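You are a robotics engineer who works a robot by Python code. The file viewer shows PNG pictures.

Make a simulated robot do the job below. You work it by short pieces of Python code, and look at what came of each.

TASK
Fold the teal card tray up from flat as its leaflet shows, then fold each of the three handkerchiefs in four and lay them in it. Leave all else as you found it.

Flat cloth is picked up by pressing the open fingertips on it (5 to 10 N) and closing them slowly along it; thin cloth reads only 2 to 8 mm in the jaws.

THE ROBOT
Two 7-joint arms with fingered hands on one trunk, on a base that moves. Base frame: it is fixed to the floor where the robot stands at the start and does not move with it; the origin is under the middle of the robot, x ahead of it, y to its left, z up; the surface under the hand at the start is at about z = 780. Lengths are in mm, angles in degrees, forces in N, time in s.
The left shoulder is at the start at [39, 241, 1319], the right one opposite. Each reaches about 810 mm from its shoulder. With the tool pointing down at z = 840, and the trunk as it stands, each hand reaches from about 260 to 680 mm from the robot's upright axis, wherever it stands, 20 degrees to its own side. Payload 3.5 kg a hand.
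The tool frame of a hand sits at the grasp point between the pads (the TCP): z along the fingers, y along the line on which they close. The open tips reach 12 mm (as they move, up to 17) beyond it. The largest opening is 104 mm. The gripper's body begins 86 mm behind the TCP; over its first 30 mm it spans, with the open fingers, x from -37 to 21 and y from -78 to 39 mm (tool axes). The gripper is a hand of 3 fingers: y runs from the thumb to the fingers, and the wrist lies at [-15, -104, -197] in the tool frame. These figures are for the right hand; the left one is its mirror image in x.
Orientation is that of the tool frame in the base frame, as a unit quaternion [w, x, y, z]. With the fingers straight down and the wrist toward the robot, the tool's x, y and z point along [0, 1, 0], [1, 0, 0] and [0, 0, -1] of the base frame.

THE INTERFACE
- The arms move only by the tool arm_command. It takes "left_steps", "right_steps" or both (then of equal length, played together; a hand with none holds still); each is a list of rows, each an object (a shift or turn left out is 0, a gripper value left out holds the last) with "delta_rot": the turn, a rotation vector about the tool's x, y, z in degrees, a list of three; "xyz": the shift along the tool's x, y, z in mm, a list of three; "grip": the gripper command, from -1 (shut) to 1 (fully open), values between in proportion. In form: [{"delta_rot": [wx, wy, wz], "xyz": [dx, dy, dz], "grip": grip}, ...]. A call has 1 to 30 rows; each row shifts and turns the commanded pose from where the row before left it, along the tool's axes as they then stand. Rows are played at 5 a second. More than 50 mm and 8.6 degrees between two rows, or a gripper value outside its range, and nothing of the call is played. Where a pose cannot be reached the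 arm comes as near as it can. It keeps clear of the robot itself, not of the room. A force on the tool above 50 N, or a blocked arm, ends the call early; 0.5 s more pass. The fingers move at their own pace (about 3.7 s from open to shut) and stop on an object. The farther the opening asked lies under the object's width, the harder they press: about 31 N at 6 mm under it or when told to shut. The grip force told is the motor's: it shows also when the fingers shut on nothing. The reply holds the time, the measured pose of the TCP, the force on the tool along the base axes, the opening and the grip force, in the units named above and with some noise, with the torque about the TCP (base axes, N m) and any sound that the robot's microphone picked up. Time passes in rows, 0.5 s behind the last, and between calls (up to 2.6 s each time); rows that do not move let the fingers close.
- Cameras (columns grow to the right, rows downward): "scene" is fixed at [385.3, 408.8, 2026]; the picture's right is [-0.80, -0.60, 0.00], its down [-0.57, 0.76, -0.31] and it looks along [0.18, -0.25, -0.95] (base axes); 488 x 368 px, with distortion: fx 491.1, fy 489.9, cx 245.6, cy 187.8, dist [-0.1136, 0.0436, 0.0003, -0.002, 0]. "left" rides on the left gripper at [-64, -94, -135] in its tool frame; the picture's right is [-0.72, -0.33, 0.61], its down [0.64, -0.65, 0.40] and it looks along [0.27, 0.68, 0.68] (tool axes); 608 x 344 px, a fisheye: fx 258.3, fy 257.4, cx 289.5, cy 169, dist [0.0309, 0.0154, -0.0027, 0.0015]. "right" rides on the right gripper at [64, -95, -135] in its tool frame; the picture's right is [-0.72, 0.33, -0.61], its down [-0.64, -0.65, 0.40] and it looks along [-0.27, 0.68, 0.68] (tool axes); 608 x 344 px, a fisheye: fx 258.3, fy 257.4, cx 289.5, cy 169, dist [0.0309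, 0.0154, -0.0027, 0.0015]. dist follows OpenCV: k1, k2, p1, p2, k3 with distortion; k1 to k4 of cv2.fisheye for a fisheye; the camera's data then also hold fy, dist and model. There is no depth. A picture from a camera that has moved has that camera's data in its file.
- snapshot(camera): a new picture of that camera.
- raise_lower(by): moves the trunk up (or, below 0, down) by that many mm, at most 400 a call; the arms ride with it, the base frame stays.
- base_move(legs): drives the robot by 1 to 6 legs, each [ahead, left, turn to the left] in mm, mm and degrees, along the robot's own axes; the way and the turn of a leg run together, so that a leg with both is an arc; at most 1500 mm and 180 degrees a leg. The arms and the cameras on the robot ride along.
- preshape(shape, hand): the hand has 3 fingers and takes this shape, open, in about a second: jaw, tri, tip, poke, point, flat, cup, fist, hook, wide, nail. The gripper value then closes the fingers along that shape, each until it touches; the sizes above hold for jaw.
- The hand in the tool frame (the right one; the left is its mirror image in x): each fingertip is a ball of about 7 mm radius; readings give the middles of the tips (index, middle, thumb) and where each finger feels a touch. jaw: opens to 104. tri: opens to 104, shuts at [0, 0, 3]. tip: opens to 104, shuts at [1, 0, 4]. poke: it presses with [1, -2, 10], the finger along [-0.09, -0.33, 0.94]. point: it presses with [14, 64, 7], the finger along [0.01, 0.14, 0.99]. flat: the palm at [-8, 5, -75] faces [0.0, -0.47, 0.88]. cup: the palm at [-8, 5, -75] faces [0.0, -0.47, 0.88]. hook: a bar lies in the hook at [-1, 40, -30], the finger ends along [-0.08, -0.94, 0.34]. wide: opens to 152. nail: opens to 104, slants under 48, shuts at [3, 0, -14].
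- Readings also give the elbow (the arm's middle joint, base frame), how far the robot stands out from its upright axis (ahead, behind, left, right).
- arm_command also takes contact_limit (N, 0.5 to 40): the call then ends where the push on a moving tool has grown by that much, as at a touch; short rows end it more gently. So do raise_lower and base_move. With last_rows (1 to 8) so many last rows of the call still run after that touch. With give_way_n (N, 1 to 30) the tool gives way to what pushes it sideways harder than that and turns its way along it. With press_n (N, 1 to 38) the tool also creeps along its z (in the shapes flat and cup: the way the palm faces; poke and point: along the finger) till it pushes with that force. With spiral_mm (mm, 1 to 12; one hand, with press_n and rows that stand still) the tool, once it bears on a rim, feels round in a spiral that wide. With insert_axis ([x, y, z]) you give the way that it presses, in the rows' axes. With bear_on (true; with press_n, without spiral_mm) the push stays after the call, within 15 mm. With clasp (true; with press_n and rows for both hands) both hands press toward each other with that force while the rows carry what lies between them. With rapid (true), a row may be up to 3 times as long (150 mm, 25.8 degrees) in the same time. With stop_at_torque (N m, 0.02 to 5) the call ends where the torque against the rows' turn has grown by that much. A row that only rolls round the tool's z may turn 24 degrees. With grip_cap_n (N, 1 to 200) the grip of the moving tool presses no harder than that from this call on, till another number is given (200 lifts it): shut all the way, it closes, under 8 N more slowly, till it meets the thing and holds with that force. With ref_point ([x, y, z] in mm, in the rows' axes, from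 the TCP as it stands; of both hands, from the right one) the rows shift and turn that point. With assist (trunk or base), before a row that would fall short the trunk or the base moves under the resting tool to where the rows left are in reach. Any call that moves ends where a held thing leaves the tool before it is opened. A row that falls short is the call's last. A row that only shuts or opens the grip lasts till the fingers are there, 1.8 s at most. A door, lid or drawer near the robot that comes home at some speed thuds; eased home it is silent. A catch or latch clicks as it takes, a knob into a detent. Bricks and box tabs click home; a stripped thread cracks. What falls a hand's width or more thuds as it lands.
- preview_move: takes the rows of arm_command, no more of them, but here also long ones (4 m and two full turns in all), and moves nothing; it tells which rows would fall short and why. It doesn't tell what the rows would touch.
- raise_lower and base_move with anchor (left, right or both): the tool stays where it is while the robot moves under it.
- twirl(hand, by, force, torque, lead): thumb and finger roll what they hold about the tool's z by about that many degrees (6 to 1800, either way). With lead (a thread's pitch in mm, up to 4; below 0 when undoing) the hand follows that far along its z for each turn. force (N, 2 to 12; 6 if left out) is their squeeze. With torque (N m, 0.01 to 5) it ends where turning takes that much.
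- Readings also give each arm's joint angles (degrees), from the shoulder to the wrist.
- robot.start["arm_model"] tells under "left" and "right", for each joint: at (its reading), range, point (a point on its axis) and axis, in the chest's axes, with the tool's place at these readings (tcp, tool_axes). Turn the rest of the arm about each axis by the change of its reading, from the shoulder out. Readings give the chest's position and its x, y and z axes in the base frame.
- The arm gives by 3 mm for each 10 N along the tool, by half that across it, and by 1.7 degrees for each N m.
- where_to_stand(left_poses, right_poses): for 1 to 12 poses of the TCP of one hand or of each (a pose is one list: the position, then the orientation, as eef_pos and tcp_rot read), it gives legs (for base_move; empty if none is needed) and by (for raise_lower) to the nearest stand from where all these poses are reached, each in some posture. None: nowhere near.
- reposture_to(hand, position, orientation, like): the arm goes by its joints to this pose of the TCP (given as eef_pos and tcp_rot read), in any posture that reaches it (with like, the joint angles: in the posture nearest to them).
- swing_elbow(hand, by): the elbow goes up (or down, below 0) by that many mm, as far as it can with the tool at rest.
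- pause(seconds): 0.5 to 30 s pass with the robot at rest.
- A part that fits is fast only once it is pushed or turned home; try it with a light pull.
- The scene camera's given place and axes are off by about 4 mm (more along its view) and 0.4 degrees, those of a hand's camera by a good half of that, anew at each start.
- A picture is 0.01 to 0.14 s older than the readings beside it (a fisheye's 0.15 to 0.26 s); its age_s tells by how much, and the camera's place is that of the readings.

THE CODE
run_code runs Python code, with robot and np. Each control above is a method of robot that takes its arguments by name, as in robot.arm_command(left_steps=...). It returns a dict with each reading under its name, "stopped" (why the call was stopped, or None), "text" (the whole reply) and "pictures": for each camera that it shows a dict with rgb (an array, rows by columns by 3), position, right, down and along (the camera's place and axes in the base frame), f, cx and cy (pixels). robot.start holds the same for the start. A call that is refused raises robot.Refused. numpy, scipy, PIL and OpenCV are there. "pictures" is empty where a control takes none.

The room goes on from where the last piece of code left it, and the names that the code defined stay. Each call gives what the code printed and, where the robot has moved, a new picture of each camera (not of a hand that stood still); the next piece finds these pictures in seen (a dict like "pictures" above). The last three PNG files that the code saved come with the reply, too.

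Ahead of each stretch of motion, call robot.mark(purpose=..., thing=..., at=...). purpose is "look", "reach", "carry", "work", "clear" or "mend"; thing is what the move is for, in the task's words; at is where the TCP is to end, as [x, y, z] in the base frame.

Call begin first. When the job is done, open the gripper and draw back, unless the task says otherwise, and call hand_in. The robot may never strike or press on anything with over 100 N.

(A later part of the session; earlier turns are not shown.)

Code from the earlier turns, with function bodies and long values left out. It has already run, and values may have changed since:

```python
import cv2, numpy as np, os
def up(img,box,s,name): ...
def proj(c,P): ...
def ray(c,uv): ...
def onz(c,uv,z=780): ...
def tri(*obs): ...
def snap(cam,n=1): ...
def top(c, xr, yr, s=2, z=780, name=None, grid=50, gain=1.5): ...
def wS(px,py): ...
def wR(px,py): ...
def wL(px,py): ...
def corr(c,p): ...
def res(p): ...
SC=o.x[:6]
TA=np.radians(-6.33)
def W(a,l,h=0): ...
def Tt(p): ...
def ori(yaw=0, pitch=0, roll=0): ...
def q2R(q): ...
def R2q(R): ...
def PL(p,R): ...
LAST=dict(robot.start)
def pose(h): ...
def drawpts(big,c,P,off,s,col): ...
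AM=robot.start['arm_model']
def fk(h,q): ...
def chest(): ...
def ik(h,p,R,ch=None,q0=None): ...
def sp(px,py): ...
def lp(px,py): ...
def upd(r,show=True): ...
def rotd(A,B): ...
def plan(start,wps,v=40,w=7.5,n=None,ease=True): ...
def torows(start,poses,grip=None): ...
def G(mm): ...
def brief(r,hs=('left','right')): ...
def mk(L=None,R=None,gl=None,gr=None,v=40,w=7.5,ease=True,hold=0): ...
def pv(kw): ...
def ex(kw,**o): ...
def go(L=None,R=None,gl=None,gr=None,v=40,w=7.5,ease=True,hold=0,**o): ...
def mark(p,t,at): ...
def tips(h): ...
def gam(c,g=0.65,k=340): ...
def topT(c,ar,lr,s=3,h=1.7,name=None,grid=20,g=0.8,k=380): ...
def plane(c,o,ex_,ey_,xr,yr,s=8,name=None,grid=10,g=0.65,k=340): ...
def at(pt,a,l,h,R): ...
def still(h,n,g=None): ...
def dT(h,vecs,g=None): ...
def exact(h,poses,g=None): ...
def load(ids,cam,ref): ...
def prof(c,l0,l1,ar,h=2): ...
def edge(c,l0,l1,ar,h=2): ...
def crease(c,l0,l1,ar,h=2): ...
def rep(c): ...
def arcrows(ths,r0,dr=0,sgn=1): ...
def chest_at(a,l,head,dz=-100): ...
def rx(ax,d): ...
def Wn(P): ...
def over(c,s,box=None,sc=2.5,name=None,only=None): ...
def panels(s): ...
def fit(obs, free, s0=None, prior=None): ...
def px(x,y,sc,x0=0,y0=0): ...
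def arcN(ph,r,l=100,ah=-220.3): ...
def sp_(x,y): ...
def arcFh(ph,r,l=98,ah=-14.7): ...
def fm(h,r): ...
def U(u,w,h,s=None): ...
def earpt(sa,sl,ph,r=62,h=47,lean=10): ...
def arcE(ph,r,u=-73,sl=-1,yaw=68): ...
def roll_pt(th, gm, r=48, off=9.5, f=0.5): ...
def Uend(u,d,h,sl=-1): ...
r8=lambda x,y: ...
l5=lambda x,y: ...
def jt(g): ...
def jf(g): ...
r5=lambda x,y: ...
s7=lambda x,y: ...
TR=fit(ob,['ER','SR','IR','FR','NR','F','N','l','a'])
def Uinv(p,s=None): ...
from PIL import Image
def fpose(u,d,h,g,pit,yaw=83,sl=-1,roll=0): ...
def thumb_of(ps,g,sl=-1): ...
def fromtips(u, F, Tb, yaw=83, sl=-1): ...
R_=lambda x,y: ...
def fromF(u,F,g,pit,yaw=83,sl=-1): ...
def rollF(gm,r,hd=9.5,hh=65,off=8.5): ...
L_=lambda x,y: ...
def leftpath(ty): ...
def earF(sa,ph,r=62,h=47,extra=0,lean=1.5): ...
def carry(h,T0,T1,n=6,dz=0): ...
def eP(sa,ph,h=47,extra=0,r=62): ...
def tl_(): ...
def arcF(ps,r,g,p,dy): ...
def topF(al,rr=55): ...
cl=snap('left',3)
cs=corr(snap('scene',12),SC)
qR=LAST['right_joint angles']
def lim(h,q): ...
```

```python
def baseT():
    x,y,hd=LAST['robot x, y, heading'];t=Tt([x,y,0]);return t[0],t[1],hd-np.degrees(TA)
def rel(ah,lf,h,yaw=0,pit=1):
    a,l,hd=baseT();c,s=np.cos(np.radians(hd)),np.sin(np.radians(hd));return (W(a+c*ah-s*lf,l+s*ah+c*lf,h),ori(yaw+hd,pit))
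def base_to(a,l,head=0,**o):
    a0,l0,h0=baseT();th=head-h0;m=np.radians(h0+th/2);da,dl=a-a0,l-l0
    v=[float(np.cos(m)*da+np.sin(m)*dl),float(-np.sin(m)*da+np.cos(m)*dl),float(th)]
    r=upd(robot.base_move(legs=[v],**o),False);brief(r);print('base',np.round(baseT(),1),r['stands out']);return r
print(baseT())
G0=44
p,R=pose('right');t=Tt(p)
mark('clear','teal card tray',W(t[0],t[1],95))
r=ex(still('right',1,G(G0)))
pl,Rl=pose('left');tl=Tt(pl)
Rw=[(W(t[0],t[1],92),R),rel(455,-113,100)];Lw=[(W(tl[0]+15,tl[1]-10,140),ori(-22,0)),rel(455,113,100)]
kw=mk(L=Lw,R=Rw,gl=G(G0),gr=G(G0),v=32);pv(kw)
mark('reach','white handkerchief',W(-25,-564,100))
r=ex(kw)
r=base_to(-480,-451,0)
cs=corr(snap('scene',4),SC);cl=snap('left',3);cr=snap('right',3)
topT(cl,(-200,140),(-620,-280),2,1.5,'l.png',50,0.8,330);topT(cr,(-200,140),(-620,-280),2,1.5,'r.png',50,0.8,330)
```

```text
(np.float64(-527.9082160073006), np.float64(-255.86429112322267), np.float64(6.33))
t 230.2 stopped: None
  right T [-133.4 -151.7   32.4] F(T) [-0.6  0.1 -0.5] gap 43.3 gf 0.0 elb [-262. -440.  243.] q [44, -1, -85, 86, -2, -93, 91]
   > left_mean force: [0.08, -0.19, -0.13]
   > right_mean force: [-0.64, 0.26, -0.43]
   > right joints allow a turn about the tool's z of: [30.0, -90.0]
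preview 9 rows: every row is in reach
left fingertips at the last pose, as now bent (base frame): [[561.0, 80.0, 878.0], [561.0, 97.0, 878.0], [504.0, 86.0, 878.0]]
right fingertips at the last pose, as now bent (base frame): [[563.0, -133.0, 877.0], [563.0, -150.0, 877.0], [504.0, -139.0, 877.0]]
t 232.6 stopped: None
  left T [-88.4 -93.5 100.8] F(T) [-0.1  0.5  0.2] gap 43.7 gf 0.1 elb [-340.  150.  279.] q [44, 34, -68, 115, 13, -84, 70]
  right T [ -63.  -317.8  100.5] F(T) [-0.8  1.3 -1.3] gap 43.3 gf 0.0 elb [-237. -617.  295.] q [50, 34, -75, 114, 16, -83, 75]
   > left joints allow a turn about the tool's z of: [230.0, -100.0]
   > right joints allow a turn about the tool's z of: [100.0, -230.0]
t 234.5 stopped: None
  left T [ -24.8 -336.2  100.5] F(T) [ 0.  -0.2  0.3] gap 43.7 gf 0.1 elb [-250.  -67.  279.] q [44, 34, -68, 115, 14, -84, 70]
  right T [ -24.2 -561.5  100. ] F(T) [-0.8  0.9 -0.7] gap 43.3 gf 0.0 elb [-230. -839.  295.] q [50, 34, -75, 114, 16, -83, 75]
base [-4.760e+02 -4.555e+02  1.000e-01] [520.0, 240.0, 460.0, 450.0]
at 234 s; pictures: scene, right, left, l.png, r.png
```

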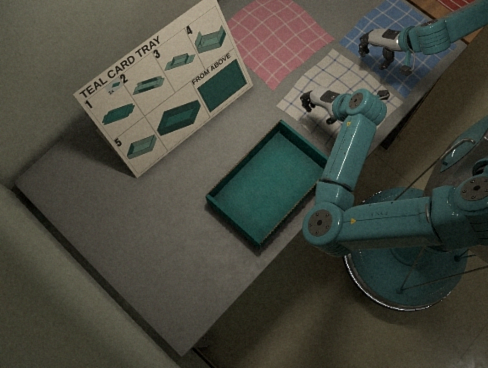

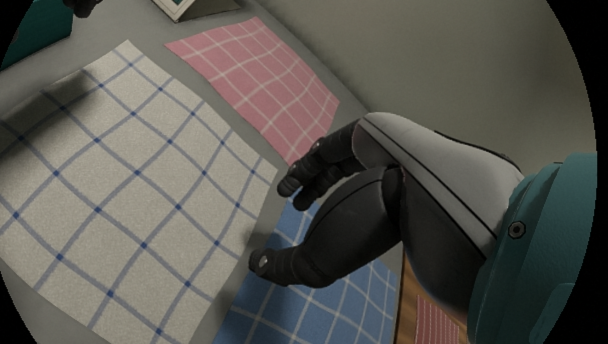

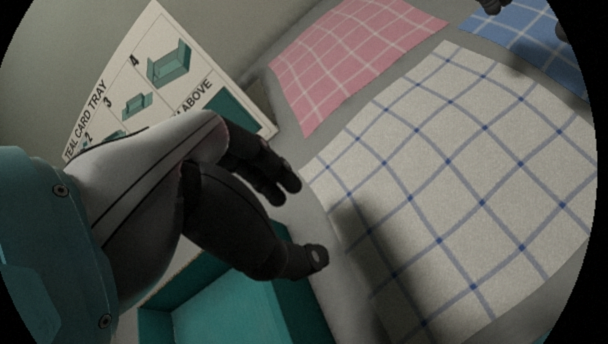

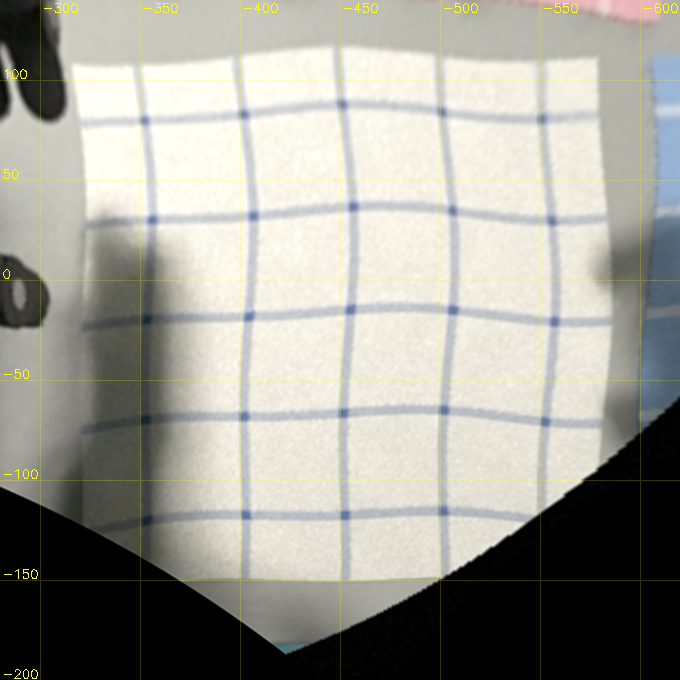

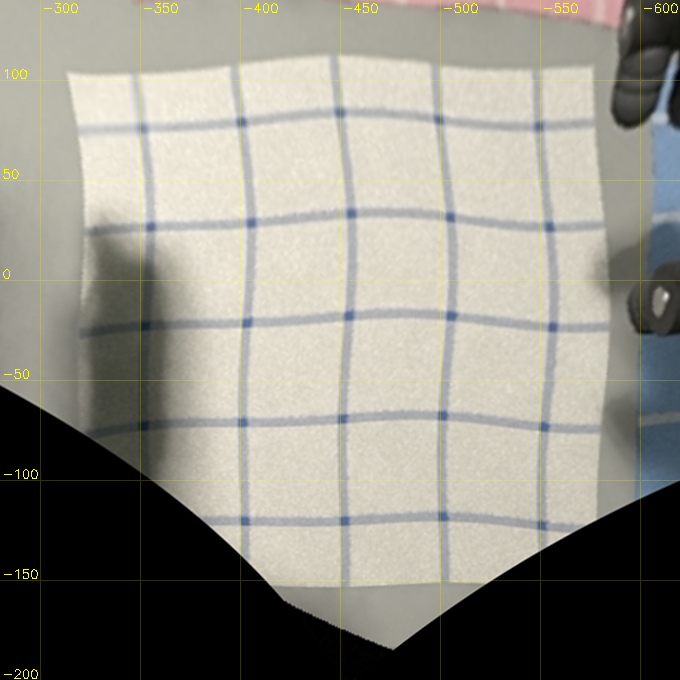

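```python
def pinch(hs,g0,n=12,F=7,pre=3,post=3,cap=25):
    gs=[G(g0)]*pre+[G(x) for x in np.linspace(g0,0,n+1)[1:]]+[-1]*post
    r=ex({h+'_steps':[dict(xyz=[0,0,0],grip=float(max(g,-1))) for g in gs] for h in hs},press_n=F,grip_cap_n=cap)
    for h in hs: print(h,LAST[h+'_fingertips'])
    return r
def two(n=2,name='b.png',sc=2):
    global cl,cr
    cl=snap('left',n);cr=snap('right',n)
    im=np.vstack([cv2.resize(gam(c,0.7,330),None,fx=sc,fy=sc,interpolation=cv2.INTER_CUBIC) for c in(cl,cr)]);Image.fromarray(im).save(name)
PLw=(W(-23,-340,14.5),ori(0,1));PRw=(W(-22.5,-564,14.5),ori(0,1))
mark('reach','white handkerchief',PRw[0])
r=go(L=[PLw],R=[PRw],v=30)
r=pinch(('left','right'),G0)
two()
```

```text
t 236.3 stopped: None
  left T [ -23.8 -340.5   15.1] F(T) [0.3 0.2 0.2] gap 43.7 gf 0.1 elb [-269.  -85.  252.] q [38, 30, -70, 102, 5, -71, 72]
  right T [ -23.  -563.7   14.5] F(T) [-0.3  0.7  0.4] gap 43.3 gf 0.0 elb [-248. -826.  269.] q [44, 31, -79, 101, 7, -71, 78]
   > left joints allow a turn about the tool's z of: [60.0, -100.0]
   > right joints allow a turn about the tool's z of: [150.0, -60.0]
t 239.8 stopped: stopped in row 7 (right hand): the held thing left the tool; the commanded pose is now the measured one
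  left T [ -23.7 -340.1    9.9] F(T) [0.3 0.1 0.9] gap 19.2 gf 11.5 elb [-271.  -86.  251.] q [37, 30, -70, 101, 4, -70, 72]
  right T [ -22.1 -563.8   11.7] F(T) [0.2 0.9 5.7] gap 27.6 gf 0.1 elb [-248. -825.  268.] q [44, 31, -78, 100, 7, -70, 78]
   > left_mean force: [0.45, -0.07, 6.02]
   > right_mean force: [0.06, 0.3, 6.01]
   > left joints allow a turn about the tool's z of: [60.0, -150.0]
   > right joints allow a turn about the tool's z of: [140.0, -60.0]
   > stopped in row 7 (right hand): the held thing left the tool; the commanded pose is now the measured one
left [[-5.3, 10.7, 2.2], [10.3, 16.4, 1.9], [-1.0, -4.1, -1.1]]
right [[5.7, 22.9, 4.6], [-11.2, 21.9, 3.3], [0.1, -22.2, 3.0]]
at 240 s; pictures: scene, right, left, b.png
```

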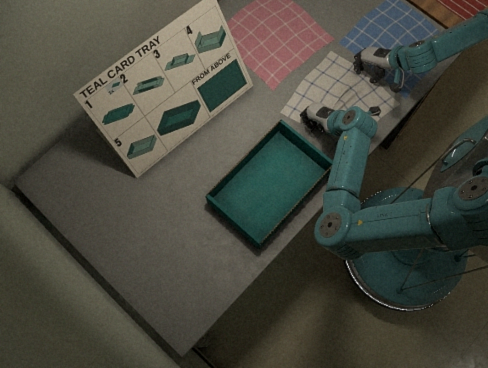

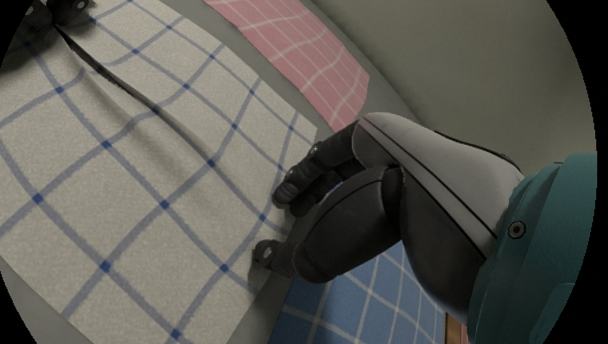

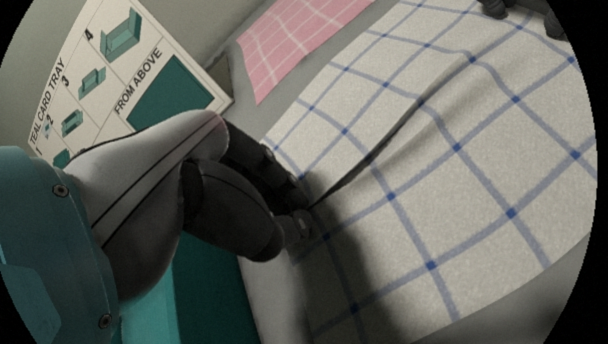

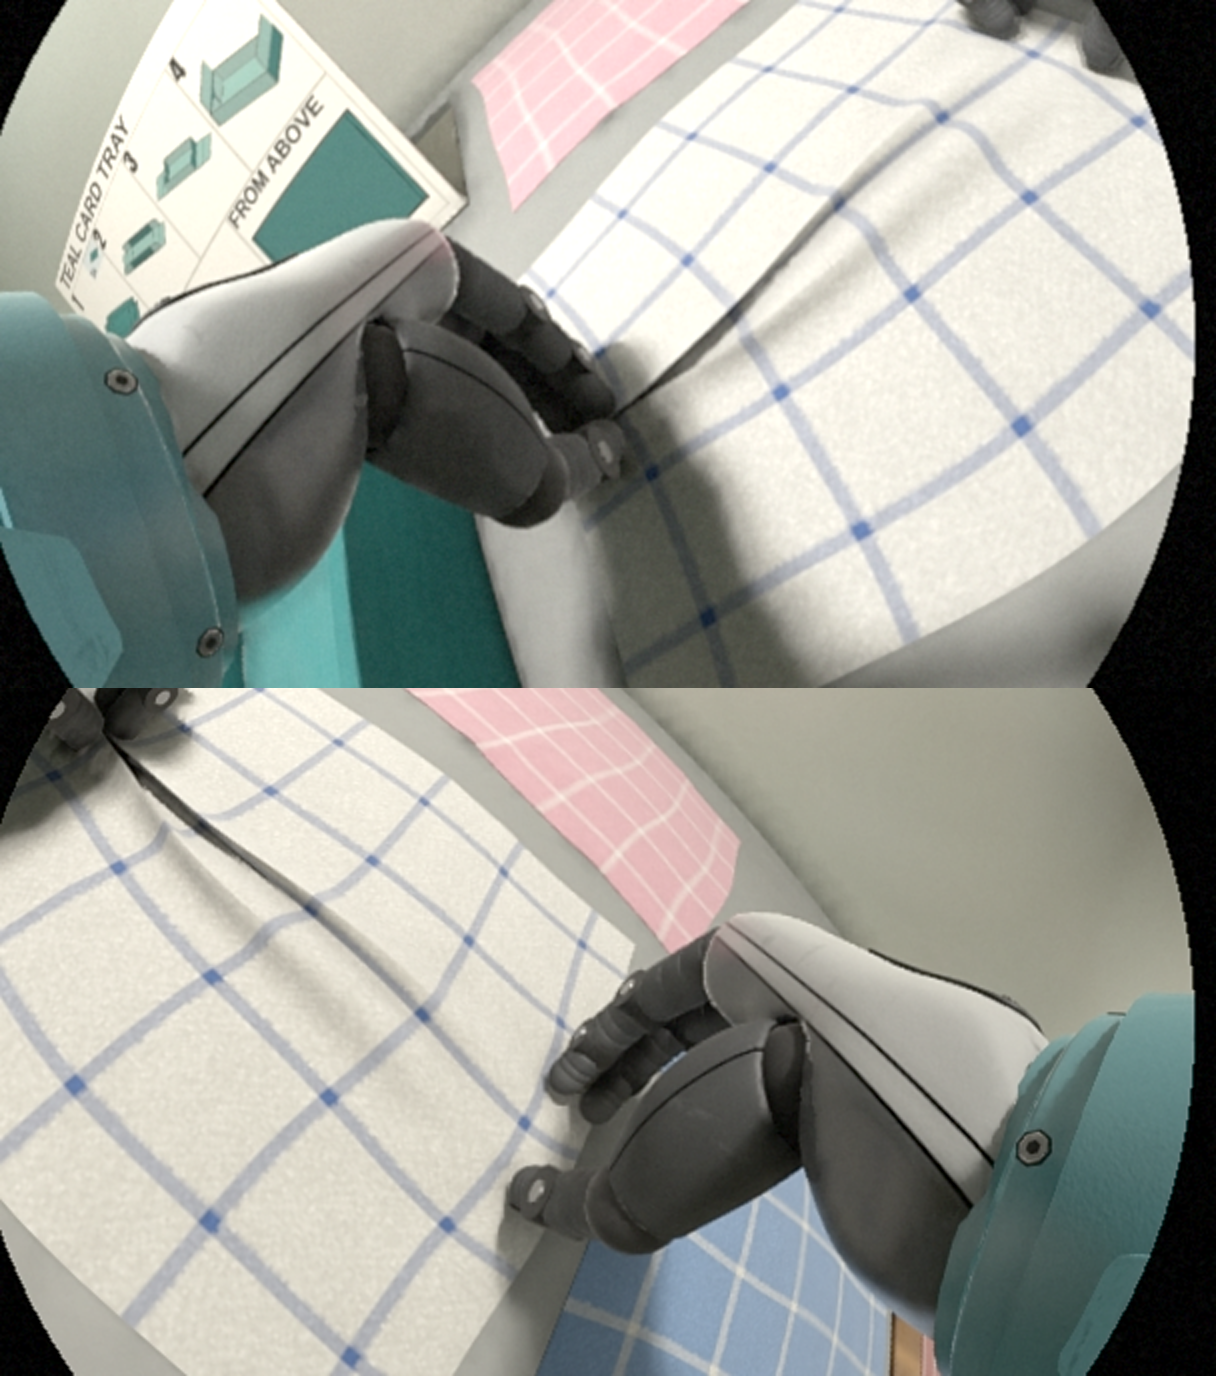

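```python
r=ex({h+'_steps':[dict(xyz=[0,0,0],grip=-1) for g in range(3)] for h in('left','right')},press_n=7,grip_cap_n=25)
for h in('left','right'): print(h,LAST[h+'_fingertips'])
two()
```

```text
t 242.6 stopped: None
  left T [ -22.5 -342.6   10.5] F(T) [ 0.5 -2.5  7. ] gap 5.2 gf 25.5 elb [-271.  -87.  250.] q [37, 30, -70, 100, 4, -70, 72]
  right T [ -22.8 -562.4   12.5] F(T) [0.1 2.  7.4] gap 0.0 gf 25.4 elb [-248. -824.  267.] q [44, 31, -78, 100, 7, -70, 78]
   > left_mean force: [0.02, -2.8, 6.87]
   > left_touch: [[-4.1, 9.2, 10.9], -, -]
   > right_mean force: [0.17, 1.9, 7.26]
   > left joints allow a turn about the tool's z of: [60.0, -150.0]
   > right joints allow a turn about the tool's z of: [140.0, -60.0]
left [[-1.3, 8.1, 2.1], [10.6, 8.2, 2.4], [5.3, -1.4, -0.2]]
right [[7.2, -0.7, 3.1], [-10.3, 0.5, 3.5], [-1.8, -9.8, 4.0]]
at 243 s; pictures: scene, right, left, b.png
```

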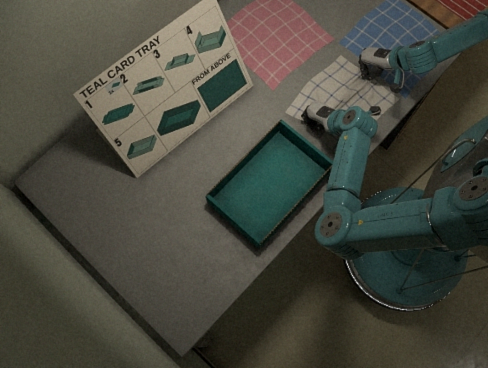

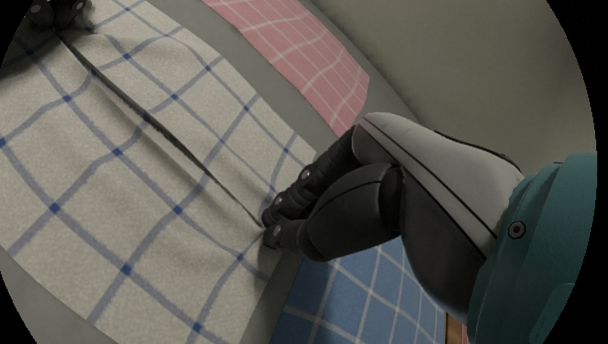

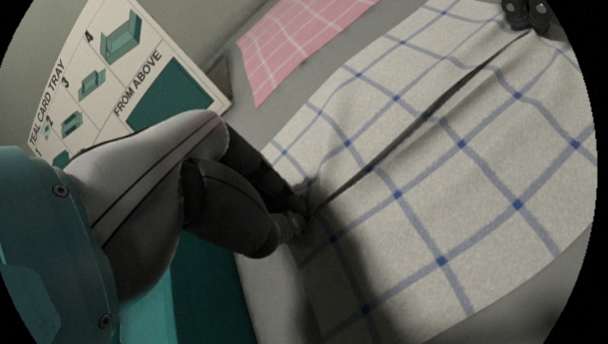

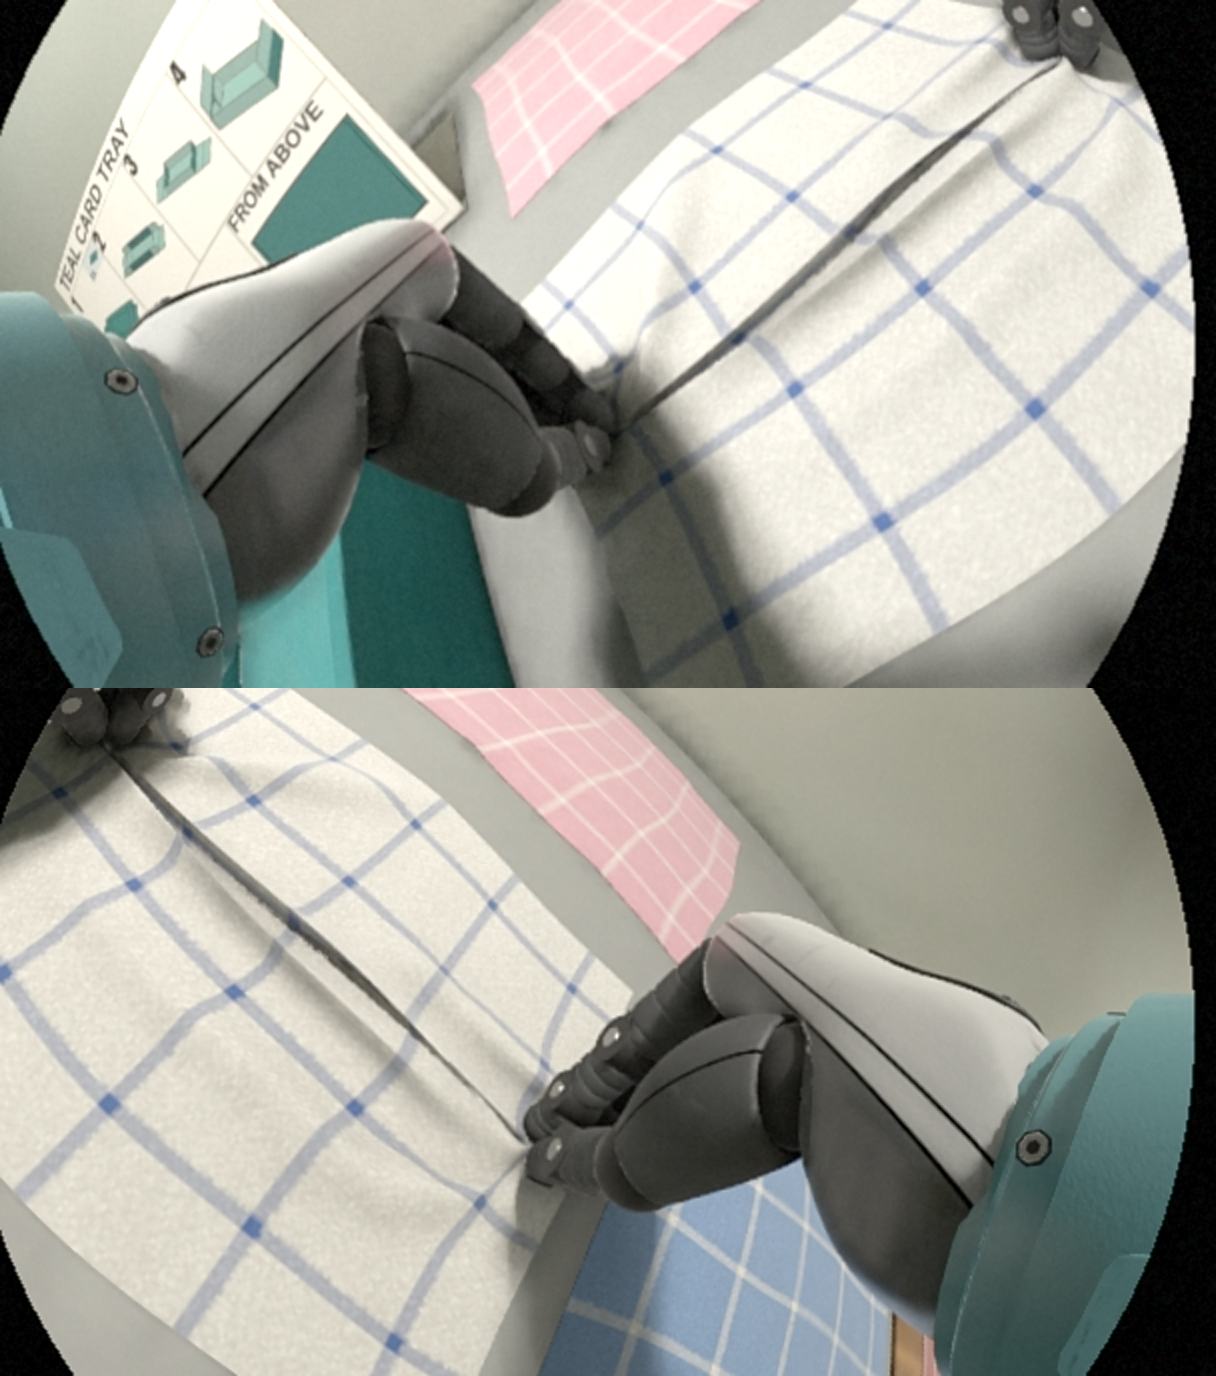

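```python
def both(pts,lL,lR,Rl=None,Rr=None,aL=0,aR=0):
    Rl=ori(0,1) if Rl is None else Rl;Rr=ori(0,1) if Rr is None else Rr
    return dict(L=[(W(a+aL,lL,h),Rl) for a,h in pts],R=[(W(a+aR,lR,h),Rr) for a,h in pts])
mark('work','white handkerchief: first fold',W(20,-561,155))
r=go(**both([(-23,30),(-8,95),(22,155)],-342.5,-561.5),v=18)
two();cs=corr(snap('scene',2),SC);up(gam(cs),(250,20,420,170),6,'s.png')
```

```text
t 245.8 stopped: None
  left T [  21.2 -341.2  149.9] F(T) [ 0.  -0.1  0. ] gap 5.0 gf 25.3 elb [-219.  -86.  296.] q [51, 30, -62, 110, 21, -87, 62]
  right T [  22.3 -562.3  151.3] F(T) [-0.6  0.6 -0.4] gap 0.0 gf 3.0 elb [-204. -829.  318.] q [57, 31, -69, 110, 24, -85, 68]
   > left joints allow a turn about the tool's z of: [200.0, -40.0]
   > right joints allow a turn about the tool's z of: [120.0, -210.0]
at 246 s; pictures: scene, right, left, b.png, s.png
```

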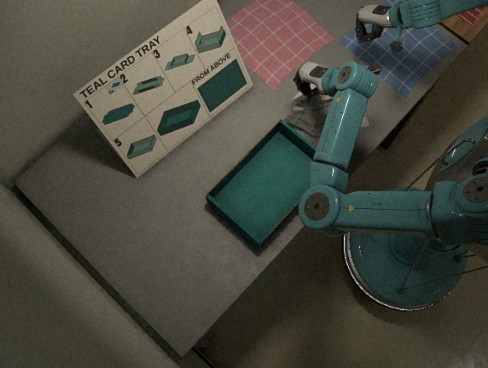

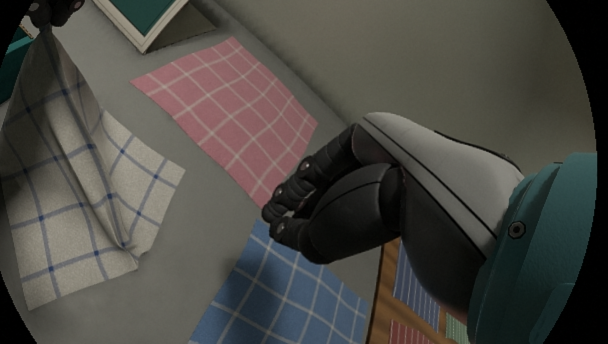

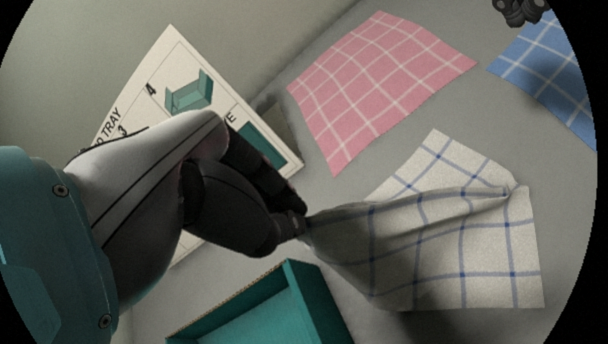

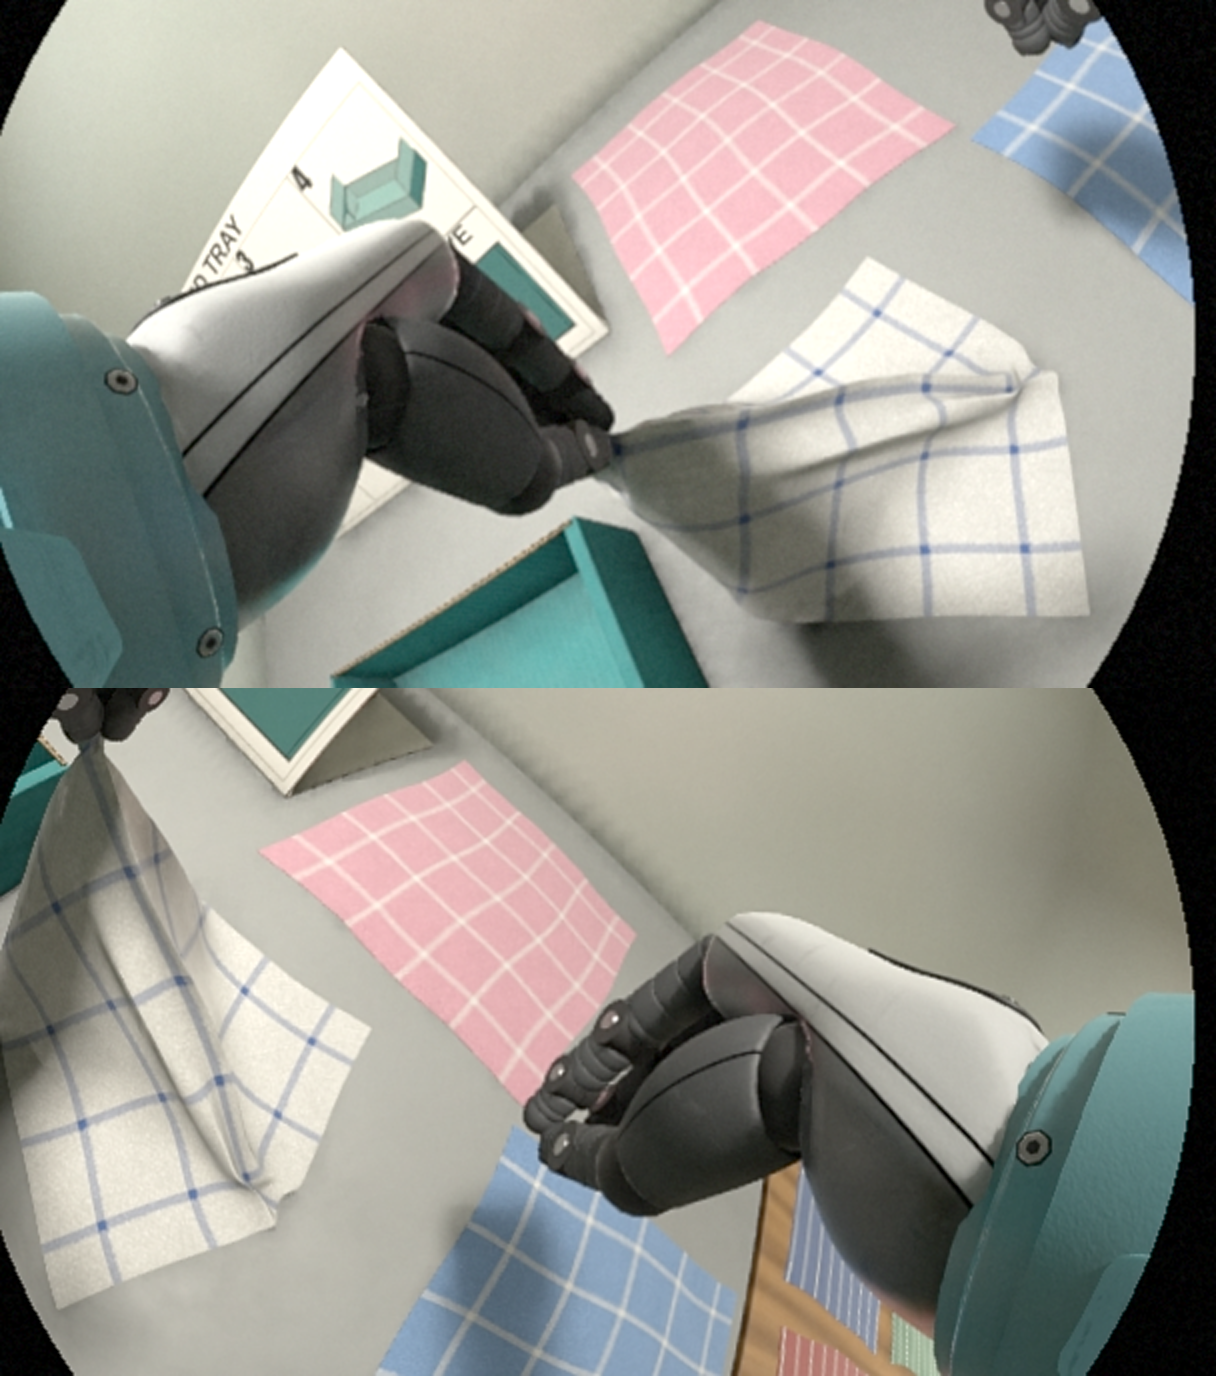

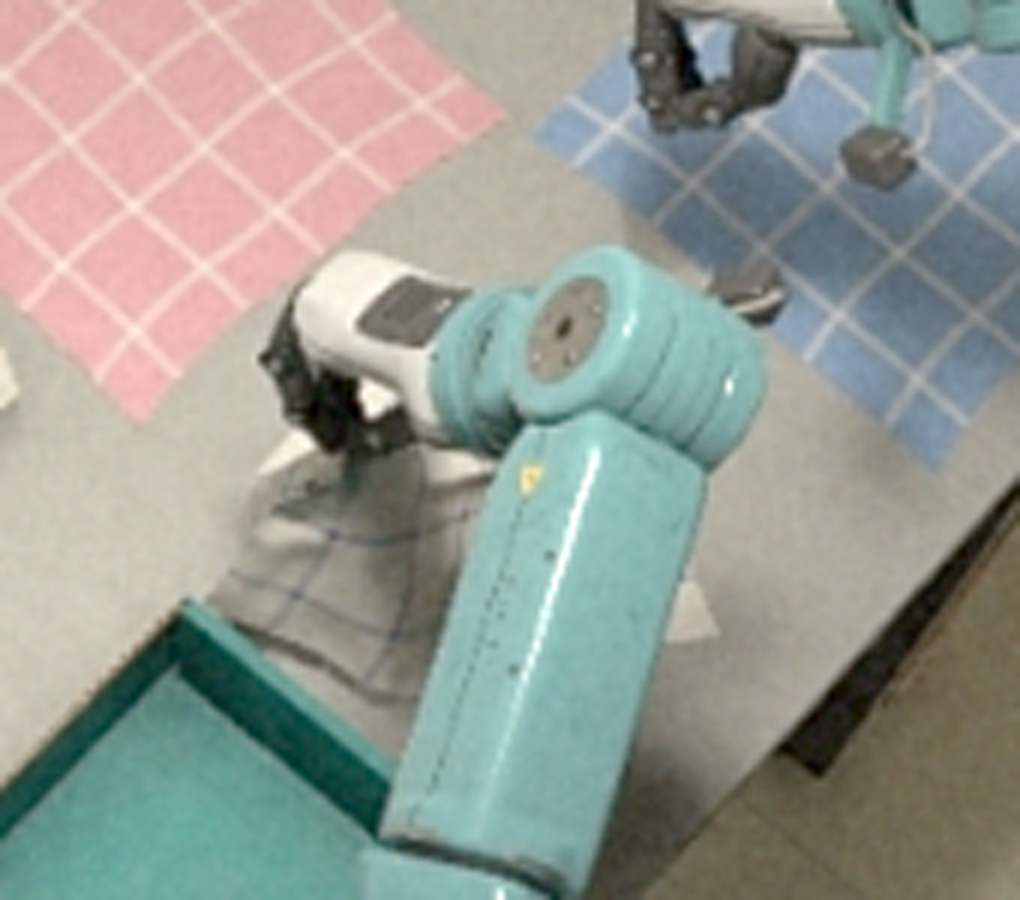

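```python
cl=snap('left',4);cr=snap('right',4)
a=topT(cl,(-160,140),(-620,-320),2.2,2,None,50,0.8,330);b=topT(cr,(-160,140),(-620,-320),2.2,2,None,50,0.8,330)
Image.fromarray(np.hstack([a,b])).save('t.png')
print(LAST['left_fingertips'],LAST['right_fingertips'])
```

```text
[[-2.0, 7.3, 2.1], [11.1, 8.1, 3.6], [4.2, -2.8, 0.2]] [[8.1, 3.7, 3.6], [-12.7, 2.7, 3.6], [-1.2, -3.2, 1.0]]
at 246 s; pictures: t.png
```

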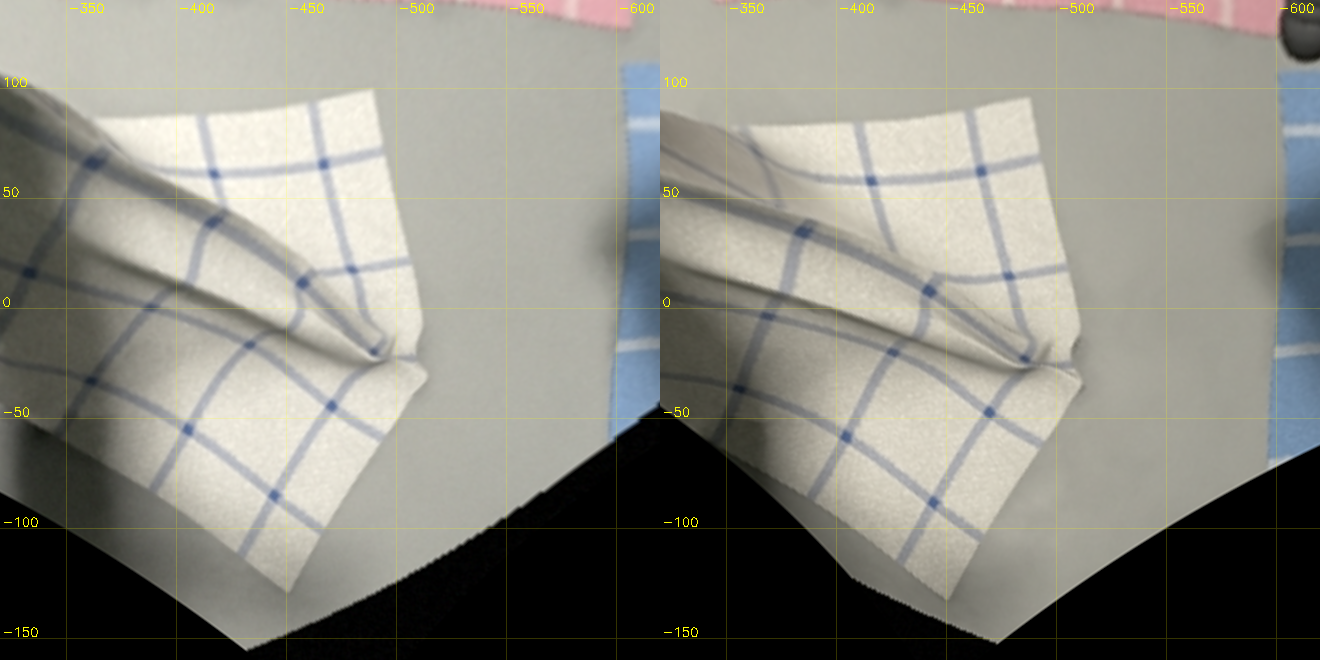

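```python
G0=58
PRw=(W(-24,-485,15),ori(-8,1))
mark('mend','white handkerchief',PRw[0])
r=go(R=[(W(-18,-505,70),ori(-6,1)),PRw],gr=G(G0),v=17,hold=1)
def pinch(hs,F=8,cap=30,pre=3,n=3):
    r=ex({h+'_steps':[dict(xyz=[0,0,0]) for g in range(pre)]+[dict(xyz=[0,0,0],grip=-1) for g in range(n)] for h in hs},press_n=F,grip_cap_n=cap)
    for h in hs: print(h,LAST[h+'_fingertips'])
    return r
r=pinch(('right',))
two()
```

```text
t 248.5 stopped: None
  right T [ -23.9 -485.6   14.9] F(T) [-0.5  0.9 -0.2] gap 60.2 gf 0.1 elb [-228. -745.  252.] q [45, 15, -80, 91, 4, -82, 86]
   > right joints allow a turn about the tool's z of: [80.0, -70.0]
t 250.2 stopped: None
  right T [ -23.4 -485.2    9.5] F(T) [-2.3  0.1  8. ] gap 14.7 gf 30.5 elb [-230. -744.  250.] q [44, 15, -80, 90, 3, -81, 86]
   > left_mean force: [-0.19, 0.02, -0.09]
   > right_mean force: [-1.06, 0.57, 4.74]
   > right joints allow a turn about the tool's z of: [80.0, -70.0]
right [[5.0, 10.9, 1.9], [-11.4, 7.6, -0.3], [2.1, -1.9, -3.2]]
at 251 s; pictures: scene, right, b.png
```

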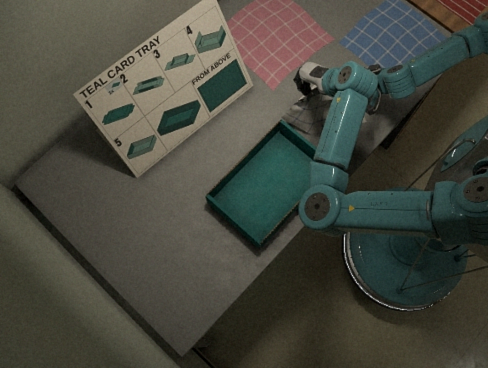

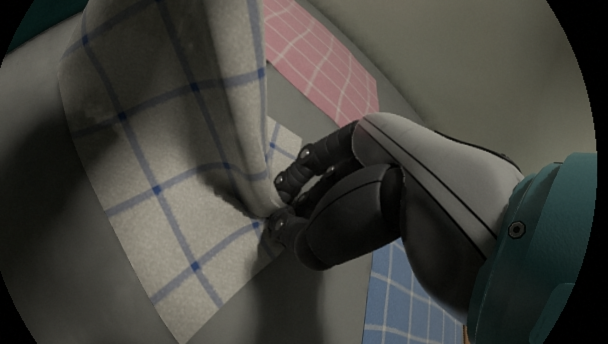

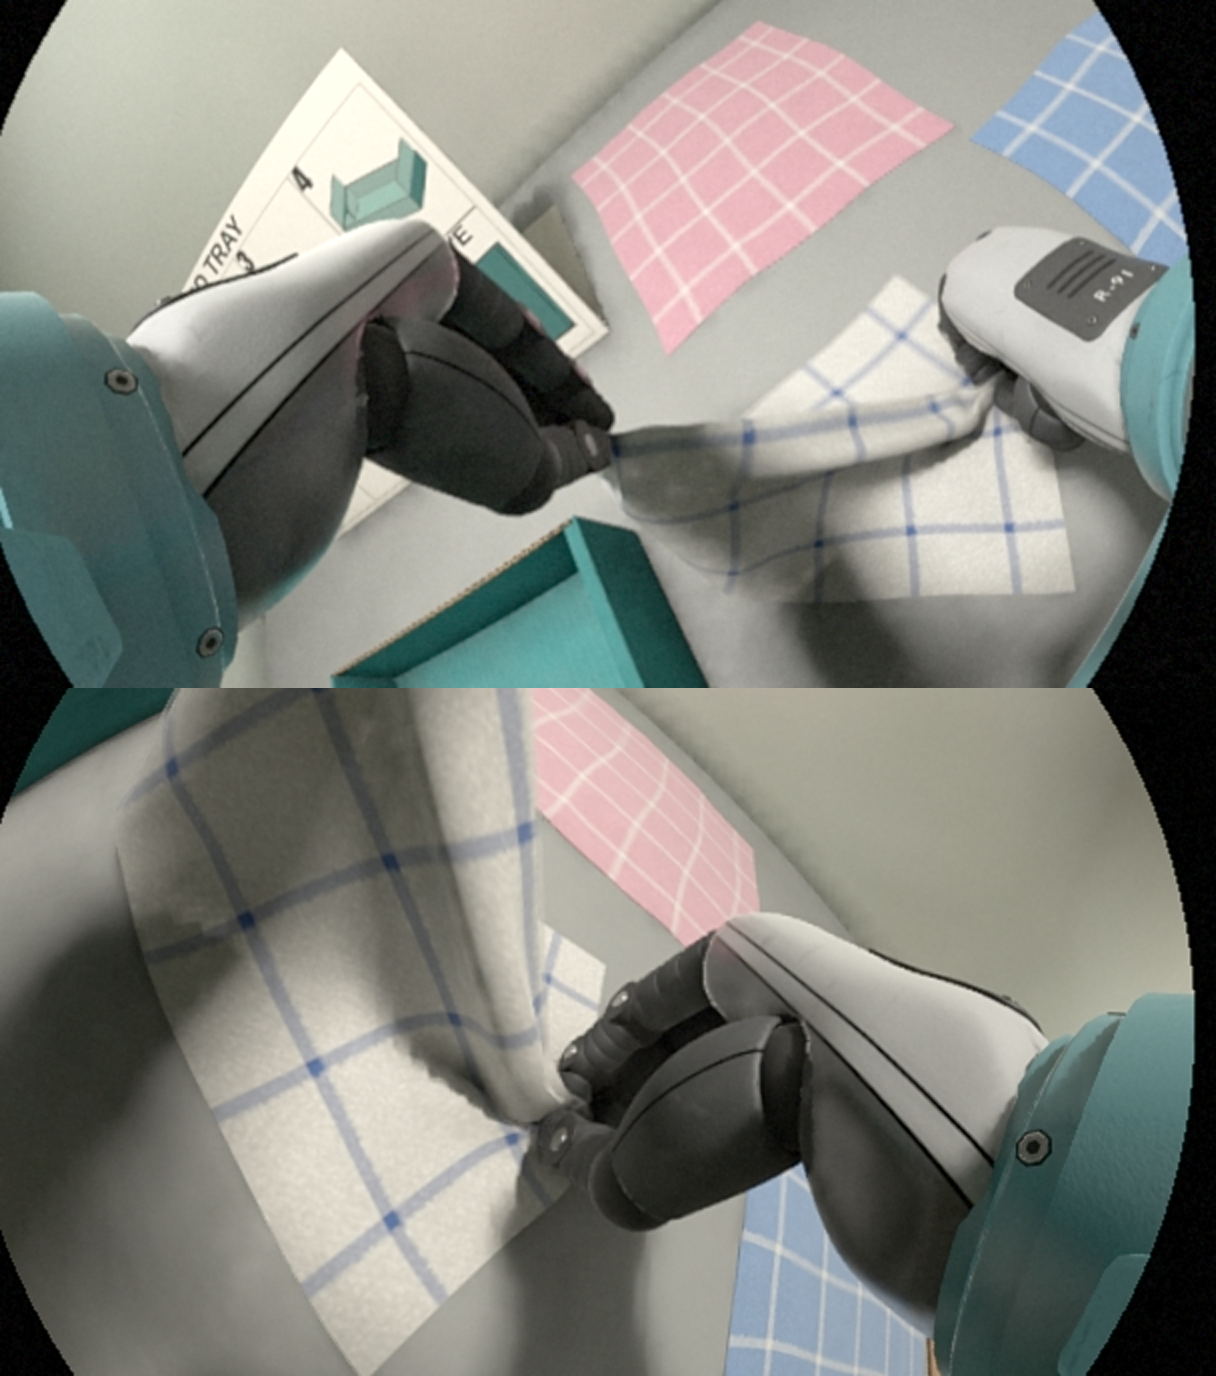

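```python
pl=Tt(pose('left')[0]);pr=Tt(pose('right')[0]);v0=pr-pl;print(np.linalg.norm(v0));v1=np.array([0,-204.,0])
wps=[]
for s in(.25,.5,.75,1):
    v=v0*(1-s)+v1*s;v*=203/np.linalg.norm(v);wps.append((W(*(pl+v+[0,0,3])),ori(-8*(1-s),1)))
mark('work','white handkerchief: first fold',wps[-1][0])
r=go(R=wps,v=17)
two();cs=corr(snap('scene',2),SC);up(gam(cs),(250,20,420,170),6,'s.png');print(LAST['right_fingertips'])
```

```text
206.02106688394758
t 253.4 stopped: None
  right T [  20.2 -544.8  149.9] F(T) [-0.2  0.5 -1.1] gap 0.0 gf 30.2 elb [-198. -815.  314.] q [57, 28, -70, 108, 23, -87, 70]
   > right joints allow a turn about the tool's z of: [120.0, -170.0]
[[6.2, 8.8, 5.2], [-13.5, 4.9, 4.2], [-0.2, -2.5, 0.1]]
at 254 s; pictures: scene, right, b.png, s.png
```

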